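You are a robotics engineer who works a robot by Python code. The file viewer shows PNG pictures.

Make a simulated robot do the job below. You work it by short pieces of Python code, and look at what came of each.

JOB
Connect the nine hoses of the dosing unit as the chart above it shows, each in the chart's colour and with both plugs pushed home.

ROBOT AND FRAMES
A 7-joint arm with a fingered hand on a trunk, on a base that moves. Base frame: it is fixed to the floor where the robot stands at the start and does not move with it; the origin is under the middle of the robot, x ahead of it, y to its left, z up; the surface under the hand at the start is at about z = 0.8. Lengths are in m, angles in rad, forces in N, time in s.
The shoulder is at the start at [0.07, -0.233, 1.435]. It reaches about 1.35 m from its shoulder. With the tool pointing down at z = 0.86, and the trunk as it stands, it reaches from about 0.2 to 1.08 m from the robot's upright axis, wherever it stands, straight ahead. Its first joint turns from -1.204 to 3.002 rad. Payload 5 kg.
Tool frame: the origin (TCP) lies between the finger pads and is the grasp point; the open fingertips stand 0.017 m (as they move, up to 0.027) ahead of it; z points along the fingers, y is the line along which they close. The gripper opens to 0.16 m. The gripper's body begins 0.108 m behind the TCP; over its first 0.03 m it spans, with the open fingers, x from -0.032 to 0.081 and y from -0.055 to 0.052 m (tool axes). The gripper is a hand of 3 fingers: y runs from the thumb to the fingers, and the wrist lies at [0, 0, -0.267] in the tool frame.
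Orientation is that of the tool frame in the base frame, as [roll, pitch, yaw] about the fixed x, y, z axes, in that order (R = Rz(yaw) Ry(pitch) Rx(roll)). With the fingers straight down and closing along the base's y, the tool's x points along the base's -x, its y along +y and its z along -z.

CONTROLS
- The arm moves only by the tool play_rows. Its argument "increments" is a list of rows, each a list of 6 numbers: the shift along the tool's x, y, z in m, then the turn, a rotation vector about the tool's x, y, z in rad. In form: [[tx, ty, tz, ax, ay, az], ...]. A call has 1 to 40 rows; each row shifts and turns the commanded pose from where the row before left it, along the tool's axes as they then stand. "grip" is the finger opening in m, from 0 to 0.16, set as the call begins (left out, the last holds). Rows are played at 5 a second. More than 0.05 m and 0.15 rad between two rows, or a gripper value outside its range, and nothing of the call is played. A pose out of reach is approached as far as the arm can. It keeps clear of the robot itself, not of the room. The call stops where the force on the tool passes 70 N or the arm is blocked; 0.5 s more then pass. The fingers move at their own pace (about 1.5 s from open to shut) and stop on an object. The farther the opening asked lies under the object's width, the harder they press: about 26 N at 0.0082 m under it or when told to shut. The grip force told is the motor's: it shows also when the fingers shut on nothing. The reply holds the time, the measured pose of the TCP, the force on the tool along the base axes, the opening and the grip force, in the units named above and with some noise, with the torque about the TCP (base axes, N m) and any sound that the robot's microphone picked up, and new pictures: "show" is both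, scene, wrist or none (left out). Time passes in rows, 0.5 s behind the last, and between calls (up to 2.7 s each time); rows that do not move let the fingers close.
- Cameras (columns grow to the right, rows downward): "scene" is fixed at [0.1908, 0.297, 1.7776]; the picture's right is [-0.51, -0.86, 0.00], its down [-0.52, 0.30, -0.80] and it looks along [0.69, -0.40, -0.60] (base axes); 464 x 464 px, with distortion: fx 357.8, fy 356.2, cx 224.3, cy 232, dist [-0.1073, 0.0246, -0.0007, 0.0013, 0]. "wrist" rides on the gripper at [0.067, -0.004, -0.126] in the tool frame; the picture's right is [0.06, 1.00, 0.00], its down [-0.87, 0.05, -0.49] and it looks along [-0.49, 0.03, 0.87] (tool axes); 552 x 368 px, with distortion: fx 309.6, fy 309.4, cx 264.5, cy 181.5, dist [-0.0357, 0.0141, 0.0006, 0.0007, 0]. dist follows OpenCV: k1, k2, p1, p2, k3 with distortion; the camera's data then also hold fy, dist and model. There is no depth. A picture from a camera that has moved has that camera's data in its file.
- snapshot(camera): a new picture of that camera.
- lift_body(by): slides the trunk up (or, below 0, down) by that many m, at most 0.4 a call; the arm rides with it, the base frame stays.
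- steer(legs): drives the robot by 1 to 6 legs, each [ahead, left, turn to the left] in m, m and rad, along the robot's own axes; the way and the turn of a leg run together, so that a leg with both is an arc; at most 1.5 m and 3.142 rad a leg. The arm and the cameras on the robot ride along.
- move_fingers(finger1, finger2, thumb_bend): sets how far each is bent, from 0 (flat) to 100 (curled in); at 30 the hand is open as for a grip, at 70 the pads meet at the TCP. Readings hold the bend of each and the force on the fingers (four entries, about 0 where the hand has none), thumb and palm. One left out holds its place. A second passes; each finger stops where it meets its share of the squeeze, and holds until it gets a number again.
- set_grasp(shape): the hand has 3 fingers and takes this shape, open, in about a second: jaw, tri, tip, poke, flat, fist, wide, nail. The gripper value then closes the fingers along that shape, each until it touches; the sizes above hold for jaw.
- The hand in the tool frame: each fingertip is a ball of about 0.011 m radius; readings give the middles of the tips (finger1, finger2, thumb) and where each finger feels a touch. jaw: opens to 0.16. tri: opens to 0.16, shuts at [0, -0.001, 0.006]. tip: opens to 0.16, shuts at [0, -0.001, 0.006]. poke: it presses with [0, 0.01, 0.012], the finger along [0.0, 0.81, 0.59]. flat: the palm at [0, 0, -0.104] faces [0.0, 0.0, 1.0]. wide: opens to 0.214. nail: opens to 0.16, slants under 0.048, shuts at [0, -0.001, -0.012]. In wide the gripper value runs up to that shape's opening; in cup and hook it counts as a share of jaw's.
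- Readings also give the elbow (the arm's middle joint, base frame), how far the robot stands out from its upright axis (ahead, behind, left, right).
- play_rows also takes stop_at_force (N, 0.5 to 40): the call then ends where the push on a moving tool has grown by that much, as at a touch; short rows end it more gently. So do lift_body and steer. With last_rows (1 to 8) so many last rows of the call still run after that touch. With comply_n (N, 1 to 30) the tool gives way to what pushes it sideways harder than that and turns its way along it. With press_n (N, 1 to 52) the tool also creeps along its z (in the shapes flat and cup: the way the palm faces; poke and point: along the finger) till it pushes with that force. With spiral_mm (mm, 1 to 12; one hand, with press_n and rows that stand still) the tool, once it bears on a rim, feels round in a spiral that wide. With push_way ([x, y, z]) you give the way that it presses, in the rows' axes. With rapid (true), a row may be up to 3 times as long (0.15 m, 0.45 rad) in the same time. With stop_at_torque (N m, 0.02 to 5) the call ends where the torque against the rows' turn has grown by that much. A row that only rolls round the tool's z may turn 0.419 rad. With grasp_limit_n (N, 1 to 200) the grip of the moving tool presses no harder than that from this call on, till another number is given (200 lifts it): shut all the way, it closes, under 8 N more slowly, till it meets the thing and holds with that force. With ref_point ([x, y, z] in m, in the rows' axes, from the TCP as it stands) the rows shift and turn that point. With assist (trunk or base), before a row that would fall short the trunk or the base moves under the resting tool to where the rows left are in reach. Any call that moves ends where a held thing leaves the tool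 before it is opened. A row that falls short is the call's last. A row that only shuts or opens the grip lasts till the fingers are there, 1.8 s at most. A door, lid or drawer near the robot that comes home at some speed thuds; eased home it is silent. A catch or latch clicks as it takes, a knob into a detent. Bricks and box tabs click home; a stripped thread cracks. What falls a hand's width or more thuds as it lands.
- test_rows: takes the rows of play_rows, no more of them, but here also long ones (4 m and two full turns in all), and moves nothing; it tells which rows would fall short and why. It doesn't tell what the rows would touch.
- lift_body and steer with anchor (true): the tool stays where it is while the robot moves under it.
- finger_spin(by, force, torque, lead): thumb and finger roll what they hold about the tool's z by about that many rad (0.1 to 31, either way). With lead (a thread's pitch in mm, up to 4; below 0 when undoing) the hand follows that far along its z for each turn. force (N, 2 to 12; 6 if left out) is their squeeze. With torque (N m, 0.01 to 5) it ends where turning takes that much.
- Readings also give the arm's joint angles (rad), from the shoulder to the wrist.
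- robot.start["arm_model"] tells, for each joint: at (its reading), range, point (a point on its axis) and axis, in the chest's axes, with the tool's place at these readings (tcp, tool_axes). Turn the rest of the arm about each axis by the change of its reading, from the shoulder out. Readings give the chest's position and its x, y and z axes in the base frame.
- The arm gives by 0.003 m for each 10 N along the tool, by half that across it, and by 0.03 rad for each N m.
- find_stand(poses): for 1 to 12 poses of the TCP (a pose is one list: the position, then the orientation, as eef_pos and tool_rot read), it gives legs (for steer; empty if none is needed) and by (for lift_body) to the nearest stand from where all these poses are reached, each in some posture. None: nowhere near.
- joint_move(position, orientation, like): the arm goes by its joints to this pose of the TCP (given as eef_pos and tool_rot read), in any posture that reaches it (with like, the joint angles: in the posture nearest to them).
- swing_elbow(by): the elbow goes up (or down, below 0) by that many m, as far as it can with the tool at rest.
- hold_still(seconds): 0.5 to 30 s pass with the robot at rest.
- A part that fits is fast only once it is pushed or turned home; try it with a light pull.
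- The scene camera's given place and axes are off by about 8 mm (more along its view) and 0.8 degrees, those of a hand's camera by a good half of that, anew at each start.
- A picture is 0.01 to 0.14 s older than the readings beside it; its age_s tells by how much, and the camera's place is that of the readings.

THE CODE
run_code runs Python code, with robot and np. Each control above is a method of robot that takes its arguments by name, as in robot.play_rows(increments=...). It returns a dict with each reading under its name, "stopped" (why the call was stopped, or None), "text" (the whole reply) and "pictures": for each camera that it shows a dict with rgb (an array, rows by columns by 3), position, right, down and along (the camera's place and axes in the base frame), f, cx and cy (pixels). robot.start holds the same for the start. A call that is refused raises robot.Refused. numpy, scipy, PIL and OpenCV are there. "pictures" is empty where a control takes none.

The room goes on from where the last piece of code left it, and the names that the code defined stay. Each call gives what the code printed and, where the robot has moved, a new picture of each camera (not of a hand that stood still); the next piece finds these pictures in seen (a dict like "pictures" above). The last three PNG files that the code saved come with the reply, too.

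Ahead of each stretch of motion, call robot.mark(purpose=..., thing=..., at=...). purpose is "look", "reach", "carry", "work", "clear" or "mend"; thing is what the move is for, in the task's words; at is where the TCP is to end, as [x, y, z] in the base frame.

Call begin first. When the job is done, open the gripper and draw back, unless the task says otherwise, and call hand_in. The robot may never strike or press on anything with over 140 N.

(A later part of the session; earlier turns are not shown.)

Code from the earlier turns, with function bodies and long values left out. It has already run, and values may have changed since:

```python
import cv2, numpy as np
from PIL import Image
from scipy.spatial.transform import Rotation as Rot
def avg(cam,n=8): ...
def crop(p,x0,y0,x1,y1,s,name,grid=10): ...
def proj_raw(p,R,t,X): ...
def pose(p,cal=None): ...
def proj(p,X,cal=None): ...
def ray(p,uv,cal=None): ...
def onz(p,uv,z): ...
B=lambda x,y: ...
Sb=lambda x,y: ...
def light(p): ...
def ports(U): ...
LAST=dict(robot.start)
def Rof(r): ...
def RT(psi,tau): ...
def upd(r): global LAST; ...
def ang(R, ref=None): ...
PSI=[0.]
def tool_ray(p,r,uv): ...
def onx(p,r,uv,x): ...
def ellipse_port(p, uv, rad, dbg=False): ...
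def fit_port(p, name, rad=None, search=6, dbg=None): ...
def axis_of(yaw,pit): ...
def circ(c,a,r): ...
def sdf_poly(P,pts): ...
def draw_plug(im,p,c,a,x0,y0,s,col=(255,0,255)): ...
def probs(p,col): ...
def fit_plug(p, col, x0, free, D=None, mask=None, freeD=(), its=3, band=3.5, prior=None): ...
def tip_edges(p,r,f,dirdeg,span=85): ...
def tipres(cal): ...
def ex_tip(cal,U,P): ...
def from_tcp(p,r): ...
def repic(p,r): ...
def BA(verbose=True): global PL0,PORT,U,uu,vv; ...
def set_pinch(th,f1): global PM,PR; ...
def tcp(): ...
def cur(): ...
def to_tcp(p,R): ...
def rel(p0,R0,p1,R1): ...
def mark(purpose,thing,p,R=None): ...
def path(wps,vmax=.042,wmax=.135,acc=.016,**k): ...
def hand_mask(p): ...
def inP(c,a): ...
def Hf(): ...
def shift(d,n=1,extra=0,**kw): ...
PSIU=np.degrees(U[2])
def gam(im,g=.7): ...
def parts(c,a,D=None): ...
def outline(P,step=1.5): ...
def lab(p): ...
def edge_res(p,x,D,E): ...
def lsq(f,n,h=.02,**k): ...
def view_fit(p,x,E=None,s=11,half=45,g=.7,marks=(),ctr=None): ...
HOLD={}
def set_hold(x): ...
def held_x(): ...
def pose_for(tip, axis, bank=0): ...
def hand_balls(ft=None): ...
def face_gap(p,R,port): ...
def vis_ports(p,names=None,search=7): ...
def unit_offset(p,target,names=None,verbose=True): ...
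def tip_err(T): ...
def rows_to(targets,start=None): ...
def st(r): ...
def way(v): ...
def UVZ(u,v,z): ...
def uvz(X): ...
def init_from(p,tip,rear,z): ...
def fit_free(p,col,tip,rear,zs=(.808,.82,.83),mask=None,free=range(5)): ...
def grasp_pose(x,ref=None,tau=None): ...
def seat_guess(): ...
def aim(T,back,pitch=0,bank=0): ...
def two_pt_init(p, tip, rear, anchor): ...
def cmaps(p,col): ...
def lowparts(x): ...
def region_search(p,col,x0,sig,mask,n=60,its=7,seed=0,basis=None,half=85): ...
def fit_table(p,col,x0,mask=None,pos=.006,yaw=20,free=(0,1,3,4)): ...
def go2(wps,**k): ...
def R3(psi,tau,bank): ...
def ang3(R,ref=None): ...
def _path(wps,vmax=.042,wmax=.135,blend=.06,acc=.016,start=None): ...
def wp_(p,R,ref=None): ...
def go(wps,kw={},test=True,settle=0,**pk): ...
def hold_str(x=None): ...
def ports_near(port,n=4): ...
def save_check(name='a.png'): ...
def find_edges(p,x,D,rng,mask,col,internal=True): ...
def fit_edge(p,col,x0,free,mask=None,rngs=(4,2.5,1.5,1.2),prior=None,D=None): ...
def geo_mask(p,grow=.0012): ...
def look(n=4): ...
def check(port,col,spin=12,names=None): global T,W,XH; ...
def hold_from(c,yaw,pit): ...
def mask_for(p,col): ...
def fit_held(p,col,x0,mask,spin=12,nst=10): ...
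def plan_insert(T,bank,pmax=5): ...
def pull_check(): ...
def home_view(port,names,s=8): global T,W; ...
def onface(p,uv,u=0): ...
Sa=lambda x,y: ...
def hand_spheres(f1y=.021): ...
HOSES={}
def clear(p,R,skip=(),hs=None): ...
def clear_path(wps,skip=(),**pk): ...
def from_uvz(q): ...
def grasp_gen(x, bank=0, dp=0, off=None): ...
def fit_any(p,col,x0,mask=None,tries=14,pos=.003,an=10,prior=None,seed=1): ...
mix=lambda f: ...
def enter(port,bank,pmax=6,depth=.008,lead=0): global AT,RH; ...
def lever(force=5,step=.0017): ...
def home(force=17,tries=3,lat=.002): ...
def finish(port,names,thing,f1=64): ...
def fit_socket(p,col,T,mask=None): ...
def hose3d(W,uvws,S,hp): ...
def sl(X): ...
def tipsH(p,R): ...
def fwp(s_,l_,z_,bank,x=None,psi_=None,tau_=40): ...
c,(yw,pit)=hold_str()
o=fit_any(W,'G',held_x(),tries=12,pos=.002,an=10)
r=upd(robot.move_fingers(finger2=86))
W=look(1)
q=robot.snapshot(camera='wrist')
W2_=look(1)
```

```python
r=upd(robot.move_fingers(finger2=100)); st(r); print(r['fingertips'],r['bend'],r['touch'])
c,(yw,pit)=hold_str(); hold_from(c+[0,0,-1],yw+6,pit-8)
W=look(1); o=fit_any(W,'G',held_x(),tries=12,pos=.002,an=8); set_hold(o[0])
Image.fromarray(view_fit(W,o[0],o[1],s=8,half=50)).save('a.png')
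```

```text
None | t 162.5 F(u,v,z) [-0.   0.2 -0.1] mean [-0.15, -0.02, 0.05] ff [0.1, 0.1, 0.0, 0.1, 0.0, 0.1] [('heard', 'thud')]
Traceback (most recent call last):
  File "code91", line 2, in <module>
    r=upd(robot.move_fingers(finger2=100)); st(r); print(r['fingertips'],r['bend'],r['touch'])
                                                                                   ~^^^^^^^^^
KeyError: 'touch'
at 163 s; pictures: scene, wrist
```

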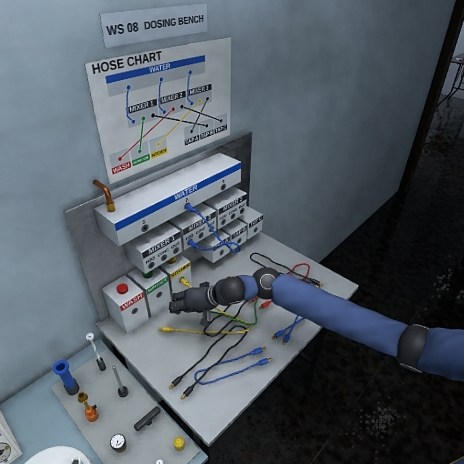

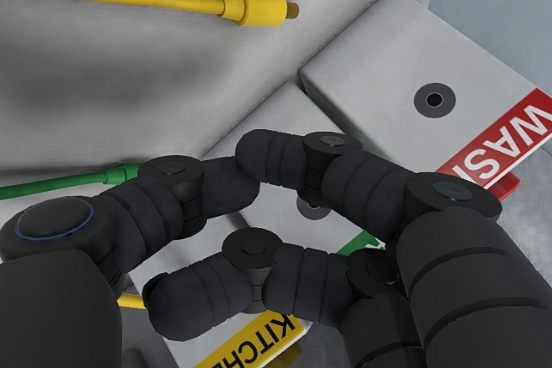

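```python
W=look(4); S=avg('scene',6)
crop(S,150,220,350,400,5,'s.png',10)
Image.fromarray(gam(crop(W,0,100,280,330,4,None,20),.6)).save('a.png')
print(uvz(onz(W,[(132,171)],.808)),uvz(onz(W,[(106,177)],.808)),uvz(onz(W,[(50,187)],.806)),uvz(onz(W,[(2,193)],.806)))
print(LAST['text']); print(robot.start['arm_model'])
```

```text
[-0.0498  0.1272  0.808 ] [-0.0622  0.1176  0.808 ] [-0.0842  0.1003  0.806 ] [-0.1023  0.091   0.806 ]
time: 162.5
eef_pos: [0.9377, 0.0422, 0.8805]
tool_rot: [2.383, 0.451, 2.593]
wrist_force: [-0.1, 0.2, -0.1]
mean force: [-0.15, -0.02, 0.05]
moment: [0.0, 0.02, 0.04]
opening: 0.004
finger_force: 0.0
shape: fingers
bend: [77.0, 100.0, 65.0]
finger forces: [0.1, 0.1, 0.0, 0.1, 0.0, 0.1]
fingertips: [[0.0156, -0.0025, -0.0056], [-0.0154, -0.0251, -0.0524], [0.0003, -0.0151, -0.0031]]
joint angles: [0.574, 0.339, -0.696, 1.571, -0.627, -0.775, 0.284]
elbow: [0.3866, -0.3958, 1.0016]
trunk travel left (down, up): [-0.826, 0.114]
robot x, y, heading: [-0.0028, -0.0001, -0.001]
stands out: [0.953, 0.28, 0.28, 0.498]
chest position: [0.0062, -0.0035, 1.4351]
chest axes: [[1.0, 0.0, -0.0043], [0.0, 1.0, 0.0028], [0.0043, -0.0028, 1.0]]
heard: thud
{'at': [2.08567, 0.56217, -1.79612, 1.95931, -1.46136, 0.41713, 1.37078], 'range': [[-1.15192, 2.96706], [-0.40143, 2.56563], [-2.56563, 2.56563], [0.03491, 2.51327], [-1.46608, 1.46608], [-2.00713, 2.00713], [-3.00197, 3.00197]], 'point': [[0.0636, -0.1405, 0.0013], [0.0636, -0.2284, 0.0016], [0.1873, -0.318, 0.0726], [0.4973, -0.4958, 0.2407], [0.6335, -0.0933, 0.2125], [0.6716, -0.1014, 0.1267], [0.672, -0.1017, 0.0717]], 'axis': [[0.0, -1.0, 0.0034], [0.4963, -0.0029, -0.8682], [0.7346, -0.5316, 0.4217], [-0.3804, 0.1921, 0.9047], [0.8927, -0.1794, 0.4134], [0.1987, 0.98, -0.0037], [0.0081, -0.0054, -1.0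]], 'slides': [False, False, False, False, False, False, False], 'tcp': [0.6737, -0.1028, -0.14], 'tool_axes': [[-1.0, 0.0001, -0.0081], [0.0001, 1.0, -0.0054], [0.0081, -0.0054, -1.0]]}
at 163 s; pictures: s.png, a.png
```

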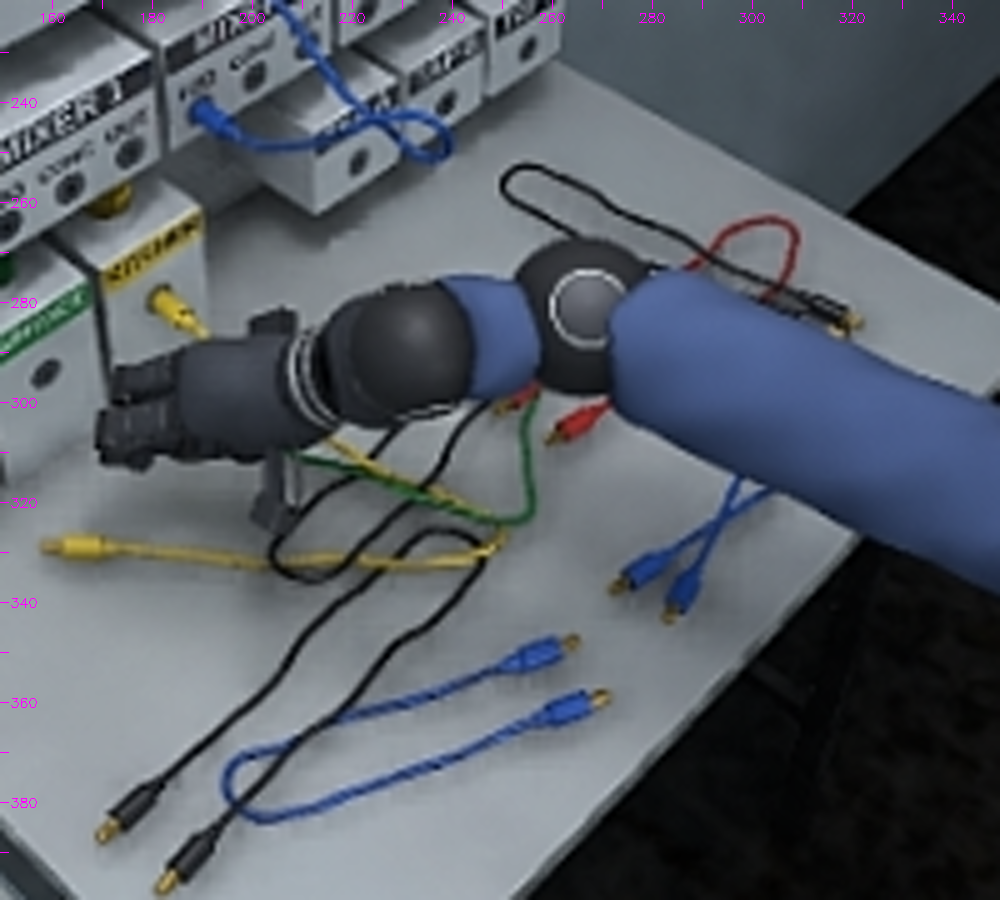

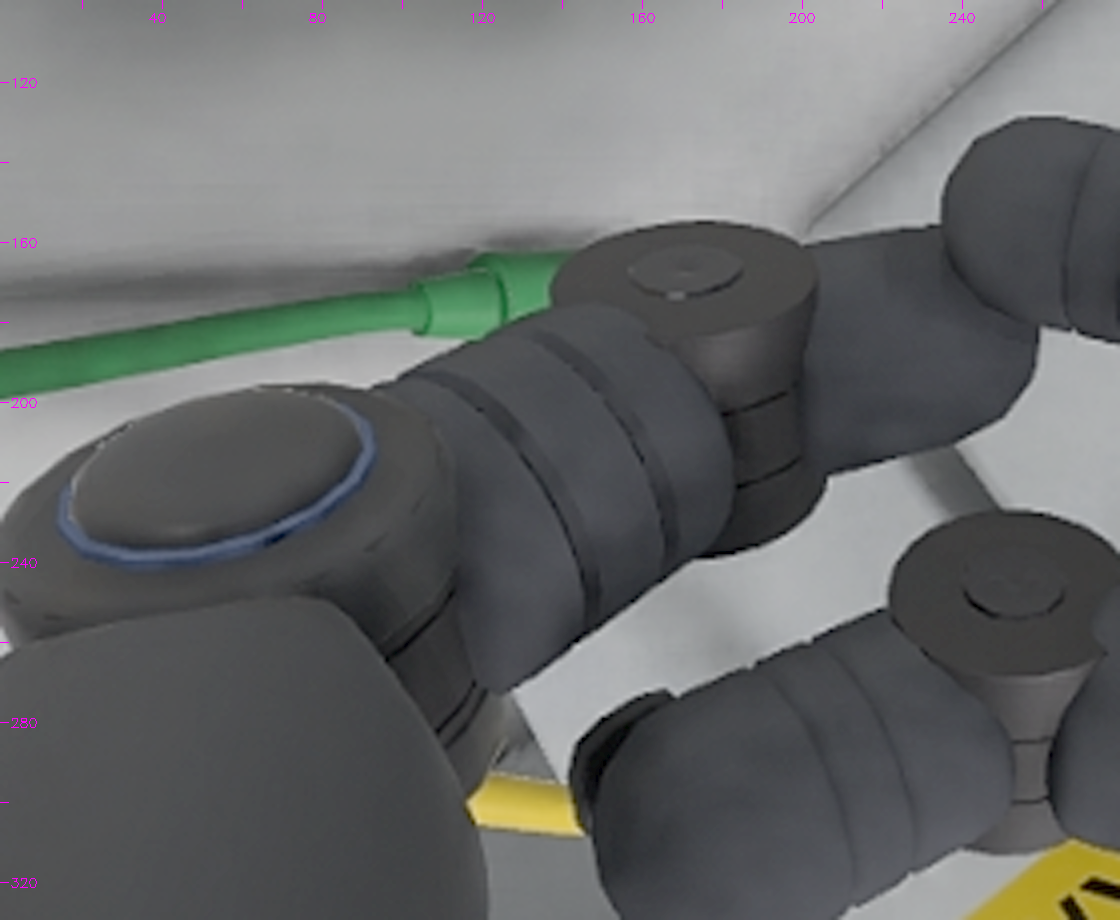

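```python
PM_OLD,PR_OLD=PM.copy(),PR.copy()
def tcp_row(p1,R1):
    a_,A_=tcp(); return [float(v) for v in list(A_.T@(p1-a_))+list(Rot.from_matrix(A_.T@R1).as_rotvec())]
for k in ['SURF','WASH','TA','TB','TC','M1H','M1C','M1O','M2C','M2O','M3H','M3C','M3O','W1','W3']:
    out=[]
    for b in(0,-35,35):
        R_=Rot.from_rotvec(uu*np.radians(b)).as_matrix()@RT(PSIU+7,12); p_=PORT[k]-uu*.026
        t_=robot.test_rows(increments=[tcp_row(p_,R_)])['text']; out.append('ok' if t_.startswith('every') else t_[:170].replace('\n',' '))
    print(k,out)
```

```text
SURF ['ok', 'ok', 'ok']
WASH ['ok', 'ok', 'ok']
TA ['ok', 'ok', 'ok']
TB ['ok', 'ok', 'would fall short: row 1 (row 1: the arm is stretched; short by 0.01 m and 0.017 rad; the last pose is in reach with the trunk moved by -0.05 m; with assist the robot look']
TC ['ok', 'ok', 'would fall short: row 1 (row 1: the arm is stretched; short by 0.068 m and 0.122 rad; no clear posture reaches the last pose from here; it does with the base 0.1 m ahead ']
M1H ['ok', 'ok', 'ok']
M1C ['ok', 'ok', 'ok']
M1O ['ok', 'ok', 'ok']
M2C ['ok', 'ok', 'ok']
M2O ['ok', 'ok', 'ok']
M3H ['ok', 'ok', 'ok']
M3C ['ok', 'ok', 'ok']
M3O ['ok', 'ok', 'ok']
W1 ['ok', 'ok', 'ok']
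W3 ['ok', 'ok', 'ok']
at 163 s; pictures: scene, wrist
```

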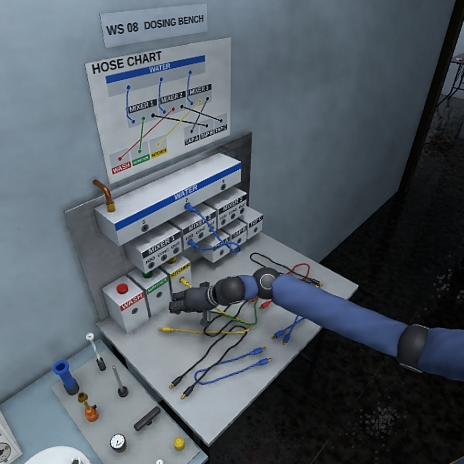

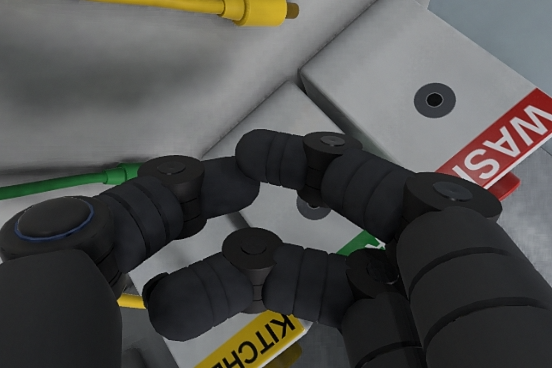

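```python
PM=np.array([0,0,.006]); PR=np.eye(3); TAU=11; GYAW=-7
print(uvz(cur()[0]),ang3(cur()[1])); PSI[0]=ang3(cur()[1])[0]
hov=(UVZ(-.062,.222,.872),PSIU+5,TAU,0)
robot.mark(purpose='mend',thing='green hose plug, fetch it from under the yellow plug',at=[float(v) for v in UVZ(-.05,.2,.818)])
r=go([hov]); r=upd(robot.move_fingers(finger1=62,finger2=62,thumb_bend=28)); print(r['fingertips'],r['bend'])
W=look(2); S=avg('scene',3); crop(S,130,200,290,360,6,'s.png',10); Image.fromarray(gam(crop(W,0,0,552,368,2,None,20),.7)).save('a.png')
```

```text
[-0.0724  0.1931  0.8766] (np.float64(-8.986364187104307), np.float64(33.71296631986169), np.float64(38.251801449098195))
11 rows; err mm [-5.7 -0.3 -0.4] ang [20.8 11.1  0. ] | None t 165.7 F [0.5, -0.4, 0.1] ff [0.0, 0.1, 0.1, 0.0, 0.0, 0.0] 
[[0.0148, 0.0261, 0.0059], [-0.0151, 0.0003, -0.0189], [0.0, -0.0812, 0.0069]] [62.0, 79.0, 32.0]
at 167 s; pictures: scene, wrist, s.png, a.png
```

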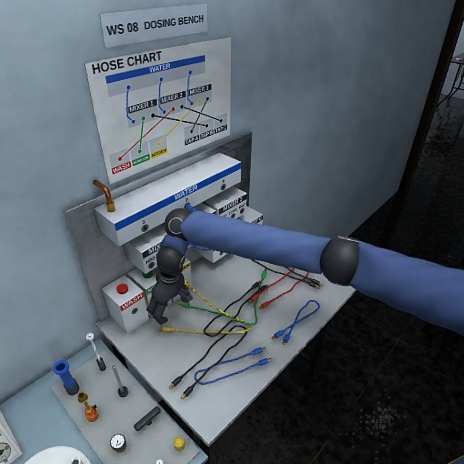

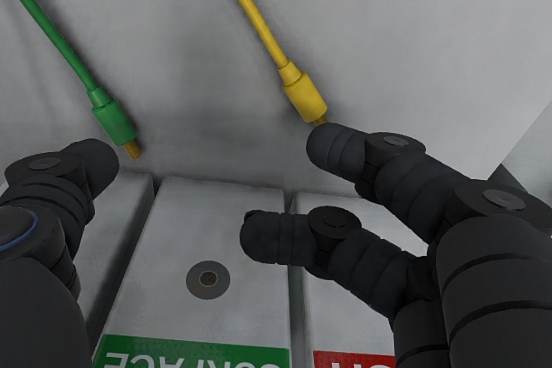

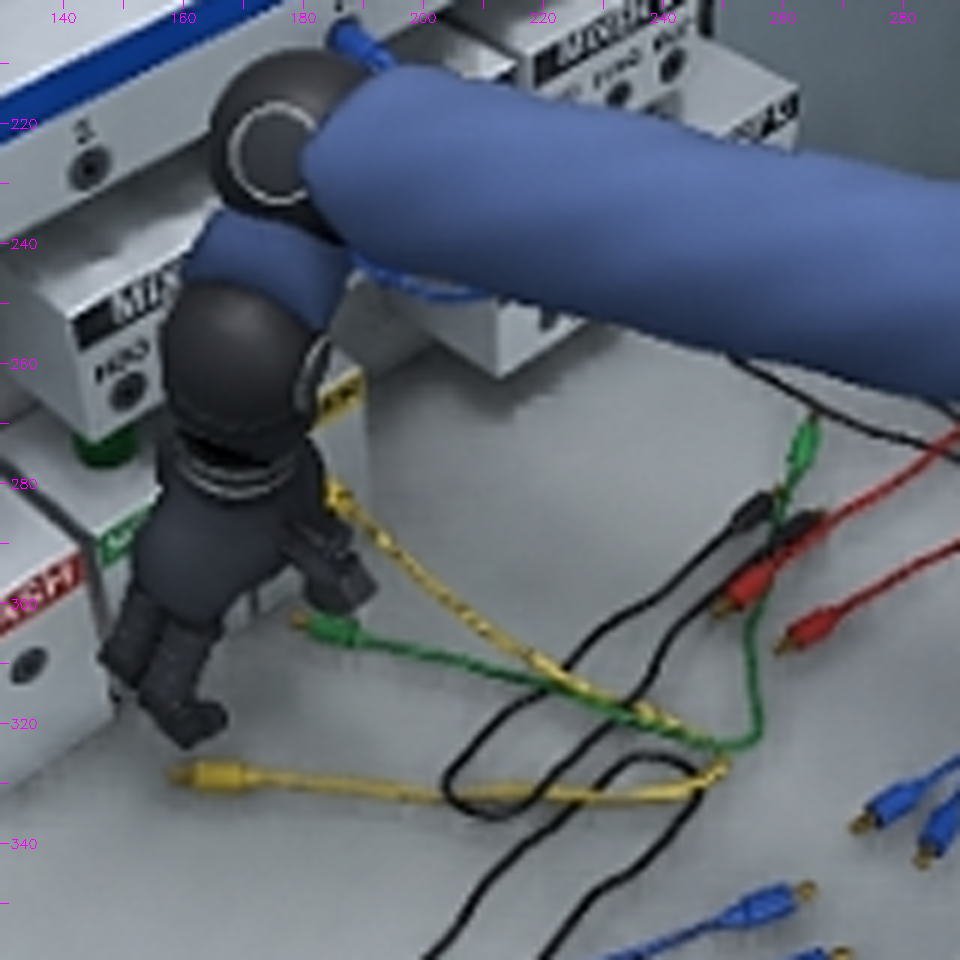

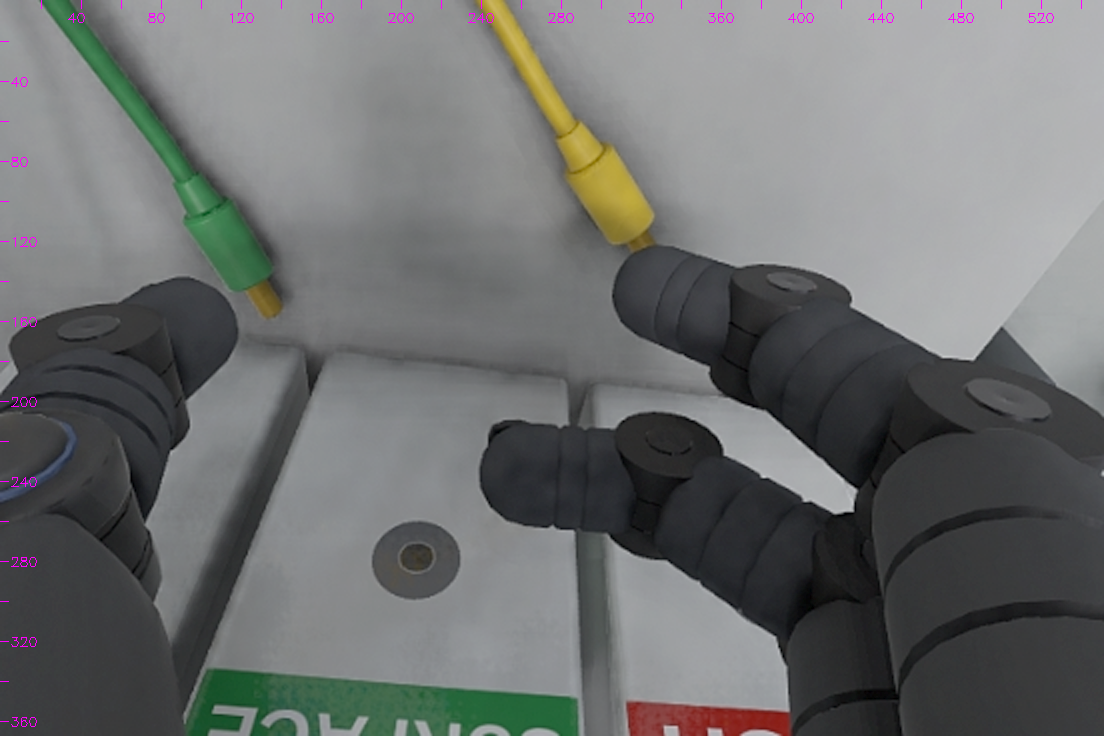

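```python
AM=robot.start['arm_model']
def arm_fk(q=None,r=None):
    r=r or LAST; q=np.array(r['joint angles'] if q is None else q); P_=np.array(AM['point'],float); A_=np.array(AM['axis'],float); Rm=np.eye(3); t=np.zeros(3); out=[];ax=[]
    for i in range(7):
        out.append(Rm@P_[i]+t); ax.append(Rm@A_[i]); Ri=Rot.from_rotvec(A_[i]/np.linalg.norm(A_[i])*(q[i]-AM['at'][i])).as_matrix()
        t=t+Rm@(P_[i]-Ri@P_[i]); Rm=Rm@Ri
    out.append(Rm@np.array(AM['tcp'])+t); C=np.array(r['chest axes']).T; c=np.array(r['chest position'])
    return np.array(out)@C.T+c, C@Rm@np.array(AM['tool_axes']).T
J,_=arm_fk(); print([uvz(x) for x in J[3:]],uvz(tcp()[0]),LAST['joint angles'])
W=look(3); Image.fromarray(gam(crop(W,0,0,552,368,2,None,20),.7)).save('a.png')
o=fit_table(W,'G',init_from(W,(137,157),(104,104),.808)); oy=fit_table(W,'Y',init_from(W,(324,127),(293,79),.808))
Image.fromarray(np.hstack([view_fit(W,o[0],o[1],s=6,half=50),view_fit(W,oy[0],oy[1],s=6,half=50)])).save('b.png')
print(unit_offset(W,'SURF',['SURF']))
```

```text
[array([-0.4992, -0.0117,  1.2121]), array([-0.1147,  0.171 ,  1.2216]), array([-0.1237,  0.2233,  1.1437]), array([-0.1129,  0.224 ,  1.0898]), array([-0.0714,  0.2266,  0.8822])] [-0.0686  0.2229  0.8777] [1.131, 0.127, -1.136, 1.038, -1.436, -0.646, 0.349]
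plug uvz [-0.0429  0.1274  0.808 ] yaw,pitch [37.3 -2.8] fit 0.17 74 77 inP (array([ 16. , -97.4, -63.8]), array([16.5, -2.8]))
plug uvz [-0.0777  0.2428  0.808 ] yaw,pitch [58.7 -1.1] fit 0.06 68 68 inP (array([ -8.4,  20.6, -63.8]), array([37.9, -1.1]))
ports [('SURF', array([-0.2,  1.7]), 1.011, 48)] offset u,v,z [-0.   0.1  1.1]
[-0.00002922  0.00004642  0.00105191]
at 167 s; pictures: a.png, b.png
```

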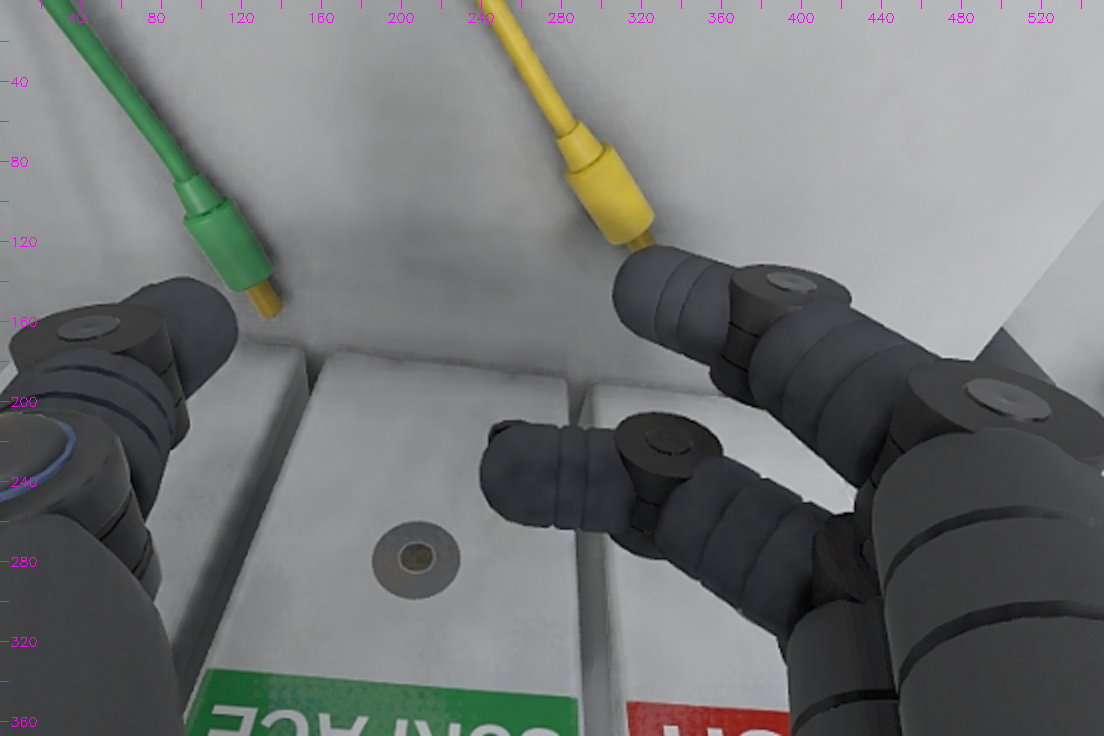

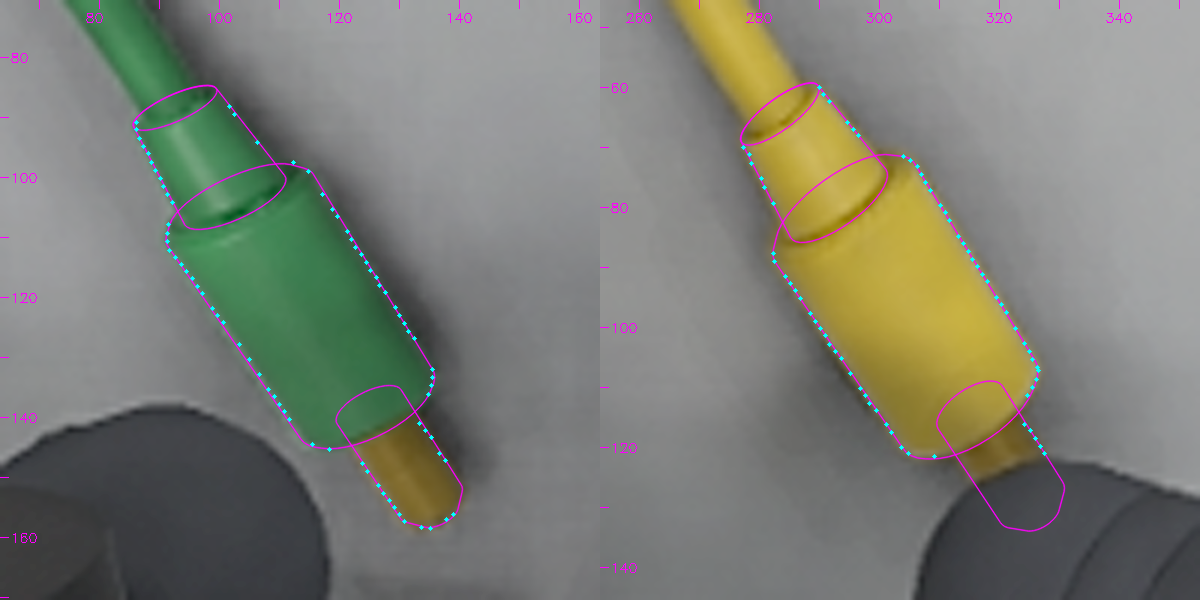

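```python
def on_toolx(p,uv,x):
    pt,Rt=p['tcp']; t,d=ray(p,uv); t=Rt.T@(t-pt); d=d@Rt; return (t+d*((x-t[0])/d[:,0])[:,None]).round(4)
print('thumb dip',on_toolx(W,[(45,164)],.0135),'pip',on_toolx(W,[(3,225)],.0175))
print('f1 dip',on_toolx(W,[(395,141)],.0275),'pip',on_toolx(W,[(505,200)],.031))
print('f2 dip',on_toolx(W,[(334,220)],-.003))
print('old thumb dip',on_toolx(W,[(171,167)],.0135),'pip',on_toolx(W,[(52,220)],.0175))
pt,Rt=tcp()
for X in LAST['fingertips']: print(X,proj(W,pt+Rt@np.array(X)),(pt+Rt@np.array(X)-pose(W)[1])@pose(W)[0][:,2])
for nm,uv in dict(a=(184,281),b=(198,291),c=(210,302),d=(220,309),e=(236,317.5)).items():
    t,d=ray(S,[uv]); s_=((PORT['KIT']-t)@vv)/(d[0]@vv); print(nm,uvz(t+d[0]*s_))
```

```text
thumb dip [[ 0.0135 -0.0799 -0.0205]] pip [[ 0.0175 -0.065  -0.0591]]
f1 dip [[ 0.0275  0.0428 -0.0148]] pip [[ 0.031   0.052  -0.0574]]
f2 dip [[-0.003   0.0249 -0.0219]]
old thumb dip [[ 0.0135 -0.0363 -0.0175]] pip [[ 0.0175 -0.0551 -0.0562]]
[0.0148, 0.0261, 0.0059] [[331.47234437 147.68033246]] 0.13257597400045787
[-0.0151, 0.0003, -0.0189] [[267.1433565  236.52793638]] 0.1250503019544351
[0.0, -0.0812, 0.0069] [[ 88.120078   163.50743279]] 0.1375503917002516
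a [-0.0151  0.1     0.8858]
b [-0.0872  0.1     0.889 ]
c [-0.1448  0.1     0.8791]
d [-0.1912  0.1     0.8819]
e [-0.2607  0.1     0.8989]
at 167 s; pictures: none, as the robot has not moved
```

```python
r=upd(robot.move_fingers(finger2=62,thumb_bend=20)); print(r['fingertips'],r['bend'])
W=look(2); Image.fromarray(gam(crop(W,0,0,552,368,2,None,20),.7)).save('a.png')
```

```text
[[0.0148, 0.0261, 0.0059], [-0.0147, 0.0198, 0.0028], [0.0, -0.1081, -0.0025]] [62.0, 67.0, 23.0]
at 168 s; pictures: scene, wrist, a.png
```

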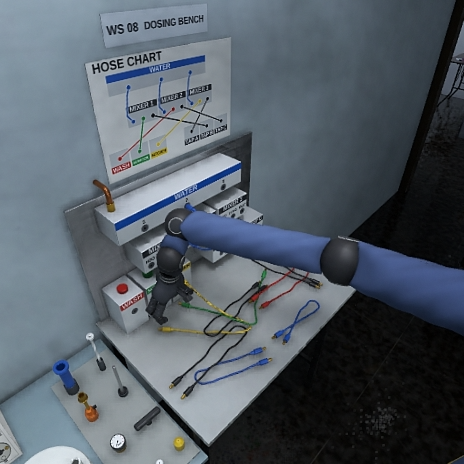

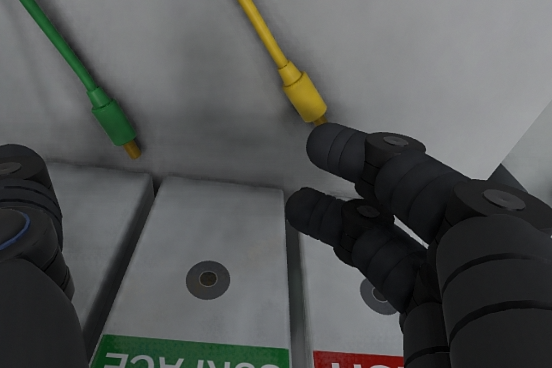

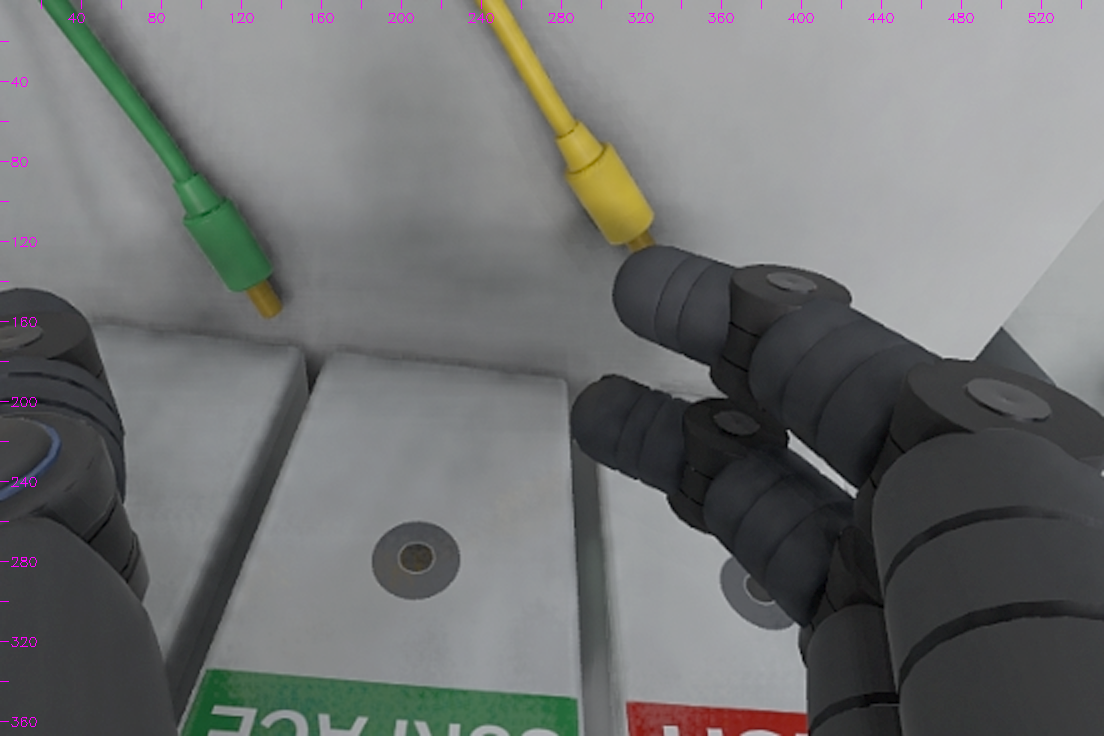

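```python
def chain(tip,kind_):
    # knuckles of a digit from its tip reading (interpolated between shapes seen in the pictures)
    y=abs(tip[1]) if kind_!='th' else -tip[1]
    if kind_=='th':
        Y=[.013,.081,.108]; dip=[np.interp(y,Y,[.036,.080,.096]),np.interp(y,Y,[-.0175,-.0205,-.028])]; pip=[np.interp(y,Y,[.055,.065,.069]),np.interp(y,Y,[-.056,-.059,-.062])]; sg=-1; x=0; rr=(.0115,.014,.018,.018)
    else:
        y=tip[1]; Y=[.0,.026,.091]; dip=[np.interp(y,Y,[.025,.043,.085]),np.interp(y,Y,[-.018,-.015,-.021])]; pip=[np.interp(y,Y,[.047,.052,.064]),-.0575]; sg=1; x=tip[0]; rr=(.0105,.013,.016,.016)
    return list(zip([list(tip),[x,sg*dip[0],dip[1]],[x,sg*pip[0],pip[1]],[x,sg*.04,-.105]],rr))
def hand_spheres(ft=None):
    ft=ft or LAST['fingertips']
    ch={'f1':chain(ft[0],'f'),'f2':chain(ft[1],'f'),'th':chain(ft[2],'th'),
        'palm':[([0,.02,-.135],.036),([0,-.02,-.135],.036)],'wrist':[([0,0,-.17],.036),([0,0,-.267],.042),([0,0,-.30],.045)],'cam':[([.035,0,-.16],.012),([.064,-.004,-.126],.021)]}
    C=[];Rr=[];Nm=[]
    for k,c in ch.items():
        for (a,ra),(b,rb) in zip(c,c[1:]):
            for s_ in np.linspace(0,1,5): C.append(np.array(a)*(1-s_)+np.array(b)*s_); Rr.append(ra*(1-s_)+rb*s_); Nm.append(k)
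    return np.array(C),np.array(Rr),Nm
def geo_mask(p,grow=.0012):
    pt,Rt=p.get('tcp',tcp()); ft=p.get('ft',LAST['fingertips']); m=np.zeros(p['rgb'].shape[:2],np.uint8); Rr,t=pose(p)
    for ch in (chain(ft[0],'f'),chain(ft[1],'f'),chain(ft[2],'th')):
        for (a,ra),(b,rb) in zip(ch,ch[1:]):
            for s_ in np.linspace(0,1,10):
                X=pt+Rt@(np.array(a)*(1-s_)+np.array(b)*s_); d=(X-t)@Rr[:,2]; uv=proj_raw(p,Rr,t,X)[0]
                if d>.02 and abs(uv).max()<2000: cv2.circle(m,tuple(int(v*8) for v in uv),int(8*(ra*(1-s_)+rb*s_+grow)/d*309.6),1,-1,8,3)
    return m==0
HS=hand_spheres(); HOSES['yel']=[(0,.1,.885),(-.05,.1,.883),(-.1,.097,.868),(-.16,.09,.84),(-.25,.08,.815)]
def twp(u_,v_,z_,ps,ta,ba):
    R_=R3(ps,ta,ba); return (UVZ(u_,v_,z_)-R_@(np.array(LAST['fingertips'][2])-PM),ps,ta,ba)
print(uvz(tcp()[0]+tcp()[1]@np.array(LAST['fingertips'][2])))
wps=[twp(-.056,.122,.85,PSIU+2,11,8),twp(-.049,.104,.832,PSIU+2,11,13),twp(-.0485,.103,.8135,PSIU+2,11,13)]
print(clear_path(wps,vmax=.02,acc=.008))
r=go(wps,vmax=.02,acc=.008); print(r['fingertips'],r['bend'],uvz(tcp()[0]+tcp()[1]@np.array(LAST['fingertips'][2])))
W=look(1); Image.fromarray(gam(crop(W,0,0,552,368,2,None,20),.7)).save('a.png')
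```

```text
[-0.0596  0.1153  0.88  ]
(6, {'table': (2, 'th', 5), 'unit': (27, 'f2-SURF', 3), 'plugs': (6, 'th-KIT', 3), 'blue': (45, 'wrist', 4), 'yel': (3, 'th', 3)})
6 rows; err mm [ 2.  -1.5  0.2] ang [17.9 11.1 13.3] | None t 170.1 F [-0.5, 0.3, 0.0] ff [0.0, 0.0, 0.0, 0.1, 0.0, 0.0] 
[[0.0148, 0.0261, 0.0059], [-0.0151, 0.0261, 0.0066], [-0.0002, -0.1099, -0.0035]] [62.0, 62.0, 21.0] [-0.0465  0.0991  0.8138]
at 170 s; pictures: scene, wrist, a.png
```

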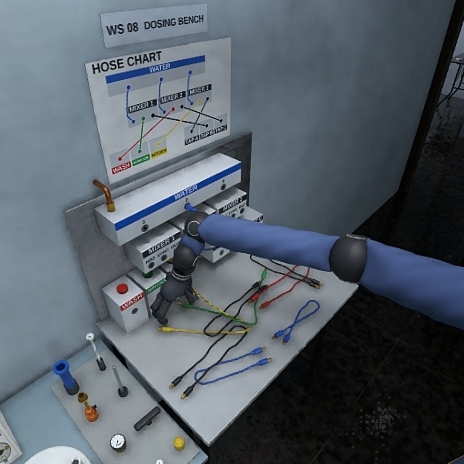

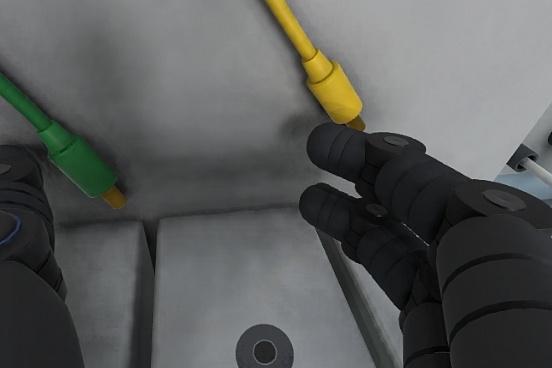

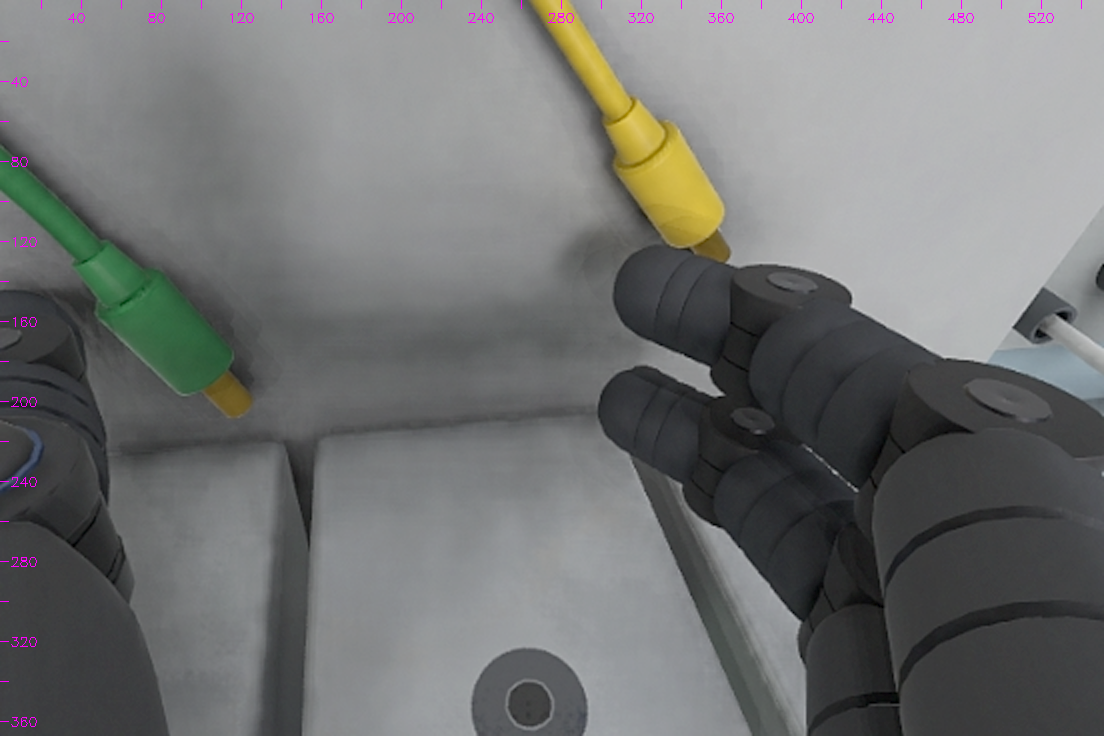

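```python
TAU=7; GOFF=np.array([.0105,0,-.004])
p0,R0=cur(); ps0,ta0,ba0=ang3(R0); print(uvz(p0))
pe=UVZ(-.056,.196,.8165); tg=[]
for f,dz in [(0,.001),(0,.002),(.08,.002),(.22,.001),(.42,0),(.62,0),(.8,0),(.94,0),(1,0)]:
    tg.append((p0+(pe-p0)*f+[0,0,dz],R3(ps0+(PSIU+10-ps0)*f,ta0+(8-ta0)*f,ba0+(3-ba0)*f)))
r=upd(robot.play_rows(increments=rows_to(tg),grip=.035)); st(r); print(r['fingertips'],r['bend'],r['shape'],uvz(cur()[0])); HS=hand_spheres()
W=look(2); Image.fromarray(gam(crop(W,0,0,552,368,2,None,20),.7)).save('a.png')
```

```text
[-0.0491  0.2082  0.8299]
None | t 172.6 F(u,v,z) [-0.2 -0.5  1.1] mean None ff [0.1, 0.1, 0.0, 0.0, 0.0, 0.0] []
[[0.0156, 0.0273, 0.006], [-0.0153, 0.028, 0.0073], [-0.0006, -0.0287, 0.0057]] [62.0, 61.0, 61.0] tip [-0.0569  0.1978  0.8169]
at 173 s; pictures: scene, wrist, a.png
```

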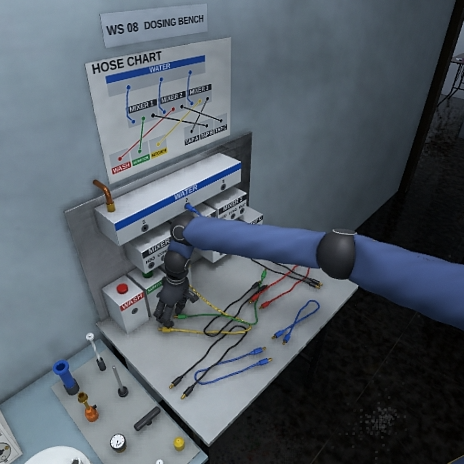

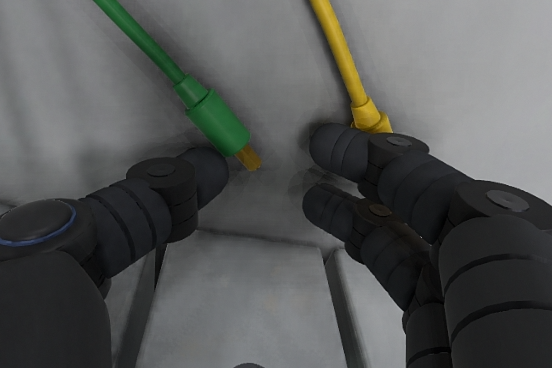

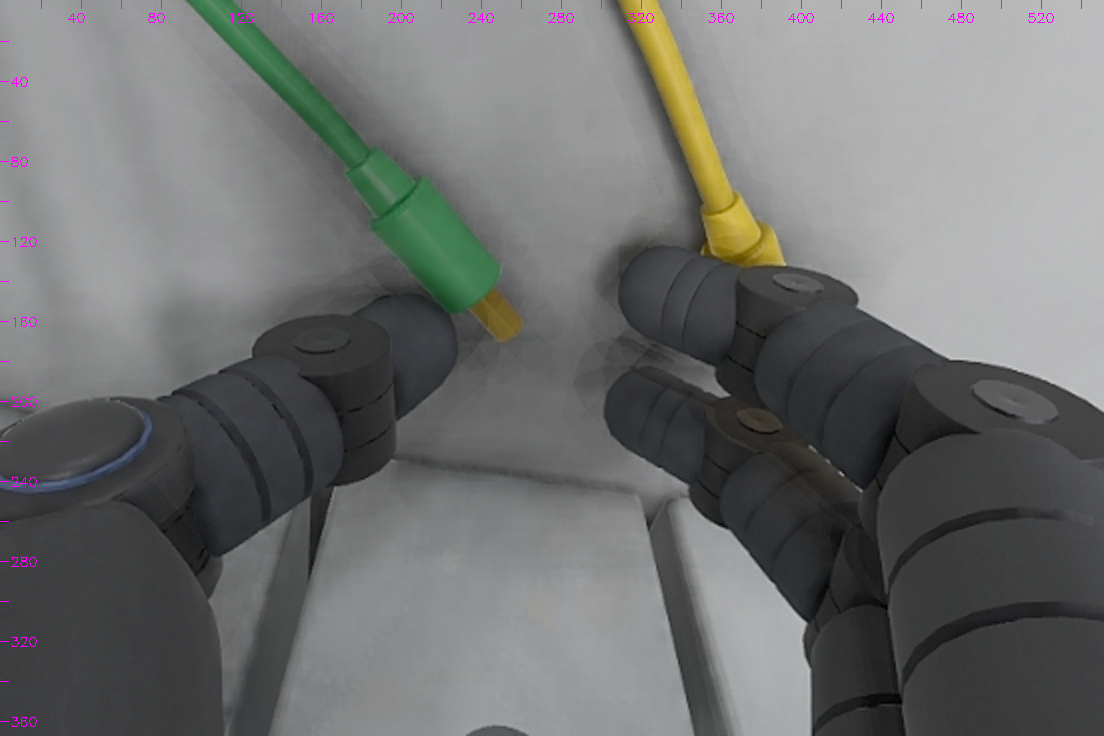

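```python
def hold_str(x=None):
    x=held_x() if x is None else x; p,R=cur(); B=RT(0,TAU); c=B@(R.T@(x[:3]-p)); a=B@(R.T@axis_of(*x[3:5]))
    return (c*1000).round(1),np.degrees([np.arctan2(a[1],a[0]),np.arcsin(a[2])]).round(1)
def hold_from(c,yaw,pit): B=RT(0,TAU); HOLD['c']=B.T@np.array(c)*.001; HOLD['a']=B.T@axis_of(*np.radians([yaw,pit]))
GOFF=np.array([.0105,0,-.004])   # plug centre from the pinch point, in the plug's axes (ahead, left, up)
def grasp_gen(x,bank=0,dp=0,off=None,gy=None):
    a=axis_of(*x[3:5]); l=np.cross([0,0,1.],a); l/=np.linalg.norm(l); l=Rot.from_rotvec(a*np.radians(bank)).apply(l); F=np.stack([a,l,np.cross(a,l)],1)
    Hh=F@Rot.from_euler('z',-(GYAW if gy is None else gy),degrees=True).as_matrix()
    return x[:3]-F@(GOFF if off is None else np.array(off)),Hh@RT(0,TAU+dp)
def tips_in(x,p=None,R=None,ft=None):
    if p is None: p,R=cur()
    pt,Rt=to_tcp(p,R); a=axis_of(*x[3:5]); l=np.cross([0,0,1.],a); l/=np.linalg.norm(l); F=np.stack([a,l,np.cross(a,l)],1)
    return {k:((pt+Rt@np.array(t)-x[:3])@F*1000).round(1).tolist() for k,t in zip(('rear','front','thumb'),ft or LAST['fingertips'])}
o=fit_table(W,'G',init_from(W,(255,166),(202,101),.808)); xg=o[0].copy(); xg[2]=.808; xg[4]=0
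G,Rg=grasp_gen(xg); print(uvz(G),ang3(Rg),clear(G,Rg),tips_in(xg,G,Rg),tips_in(xg))
Image.fromarray(view_fit(W,o[0],o[1],s=7,half=55)).save('a.png')
p0,R0=cur(); wps=[wp_(G,Rg)]; print(clear_path(wps)); print(robot.test_rows(increments=path(wps)[0])['text'])
for q in path(wps)[1]: print(tips_in(xg,*q))
```

```text
plug uvz [-0.073   0.1718  0.808 ] yaw,pitch [62.5 -3. ] fit 0.11 70 74 inP (array([-20.3, -23.2,  -7.8]), array([36.8, -4.6]))
[-0.0802  0.1642  0.812 ] (np.float64(69.54674948881325), np.float64(7.0), np.float64(0.0)) {'table': (0, 'f1'), 'unit': (20, 'th-KIT'), 'plugs': (3, 'th-KIT'), 'blue': (39, 'wrist'), 'yel': (5, 'th')} {'rear': [-29.2, 25.2, 2.1], 'front': [1.3, 29.7, 4.6], 'thumb': [-6.4, -28.4, 4.4]} {'rear': [34.1, 37.2, 8.0], 'front': [59.0, 19.1, 11.0], 'thumb': [13.2, -17.2, 7.9]}
(9, {'table': (0, 'f1', 6), 'unit': (20, 'th-KIT', 8), 'plugs': (3, 'th-KIT', 7), 'blue': (39, 'wrist', 8), 'yel': (5, 'th', 5)})
every row is in reach
fingertips at the last pose, as now bent (base frame): [[0.912, 0.009, 0.81], [0.922, 0.037, 0.813], [0.97, 0.003, 0.813]]
{'rear': [31.4, 37.1, 7.7], 'front': [56.9, 19.8, 10.8], 'thumb': [12.2, -18.0, 7.7]}
{'rear': [24.7, 36.6, 7.1], 'front': [51.5, 21.4, 10.1], 'thumb': [10.0, -19.8, 7.4]}
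{'rear': [14.4, 35.5, 6.2], 'front': [42.9, 23.7, 9.1], 'thumb': [6.7, -22.3, 6.8]}
{'rear': [4.2, 33.9, 5.2], 'front': [33.9, 25.7, 8.0], 'thumb': [3.5, -24.4, 6.3]}
{'rear': [-5.9, 31.8, 4.3], 'front': [24.6, 27.3, 7.0], 'thumb': [0.5, -26.1, 5.7]}
{'rear': [-15.9, 29.3, 3.4], 'front': [14.9, 28.6, 6.0], 'thumb': [-2.4, -27.4, 5.1]}
{'rear': [-23.2, 27.2, 2.7], 'front': [7.6, 29.3, 5.2], 'thumb': [-4.6, -28.0, 4.7]}
{'rear': [-27.6, 25.8, 2.3], 'front': [3.0, 29.6, 4.8], 'thumb': [-5.9, -28.3, 4.5]}
{'rear': [-29.2, 25.2, 2.1], 'front': [1.3, 29.7, 4.6], 'thumb': [-6.4, -28.4, 4.4]}
at 173 s; pictures: scene, wrist, a.png
```

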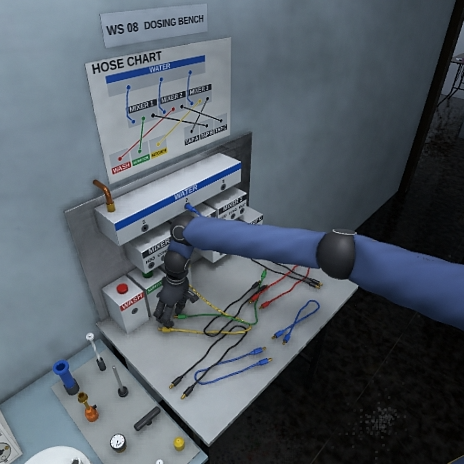

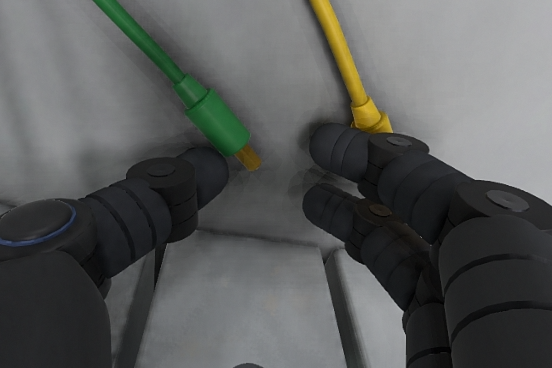

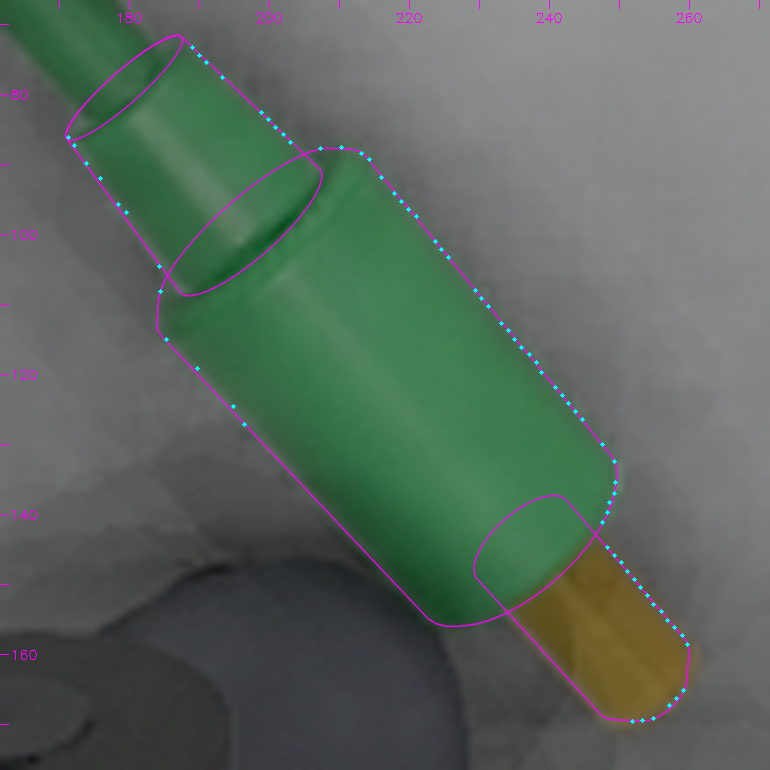

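```python
mark('reach','green hose plug',G,Rg)
r=go2([wp_(G,Rg)],settle=1)
W=look(2); o=fit_table(W,'G',xg,pos=.003,yaw=8); print(tips_in(np.r_[o[0][:4],0]),hold_str(o[0]))
Image.fromarray(view_fit(W,o[0],o[1],s=6,half=70)).save('a.png')
```

```text
10 rows; err mm [0.8 1.3 2.4] ang [69.8  6.9  0.1] | None t 175.0 F [0.4, 1.9, 3.3] ff [3.6, 0.0, 0.0, 0.1, 0.0, 0.1] 
plug uvz [-0.0723  0.1706  0.808 ] yaw,pitch [63.  -0.4] fit 0.16 63 66 inP (array([ 8.4, -2.4, -6.4]), array([-6.9, -0.4]))
{'rear': [-27.4, 27.4, 4.5], 'front': [3.3, 31.0, 7.0], 'thumb': [-4.6, -27.1, 6.7]} (array([ 8.4, -2.4, -6.4]), array([-6.9, -0.2]))
at 175 s; pictures: scene, wrist, a.png
```

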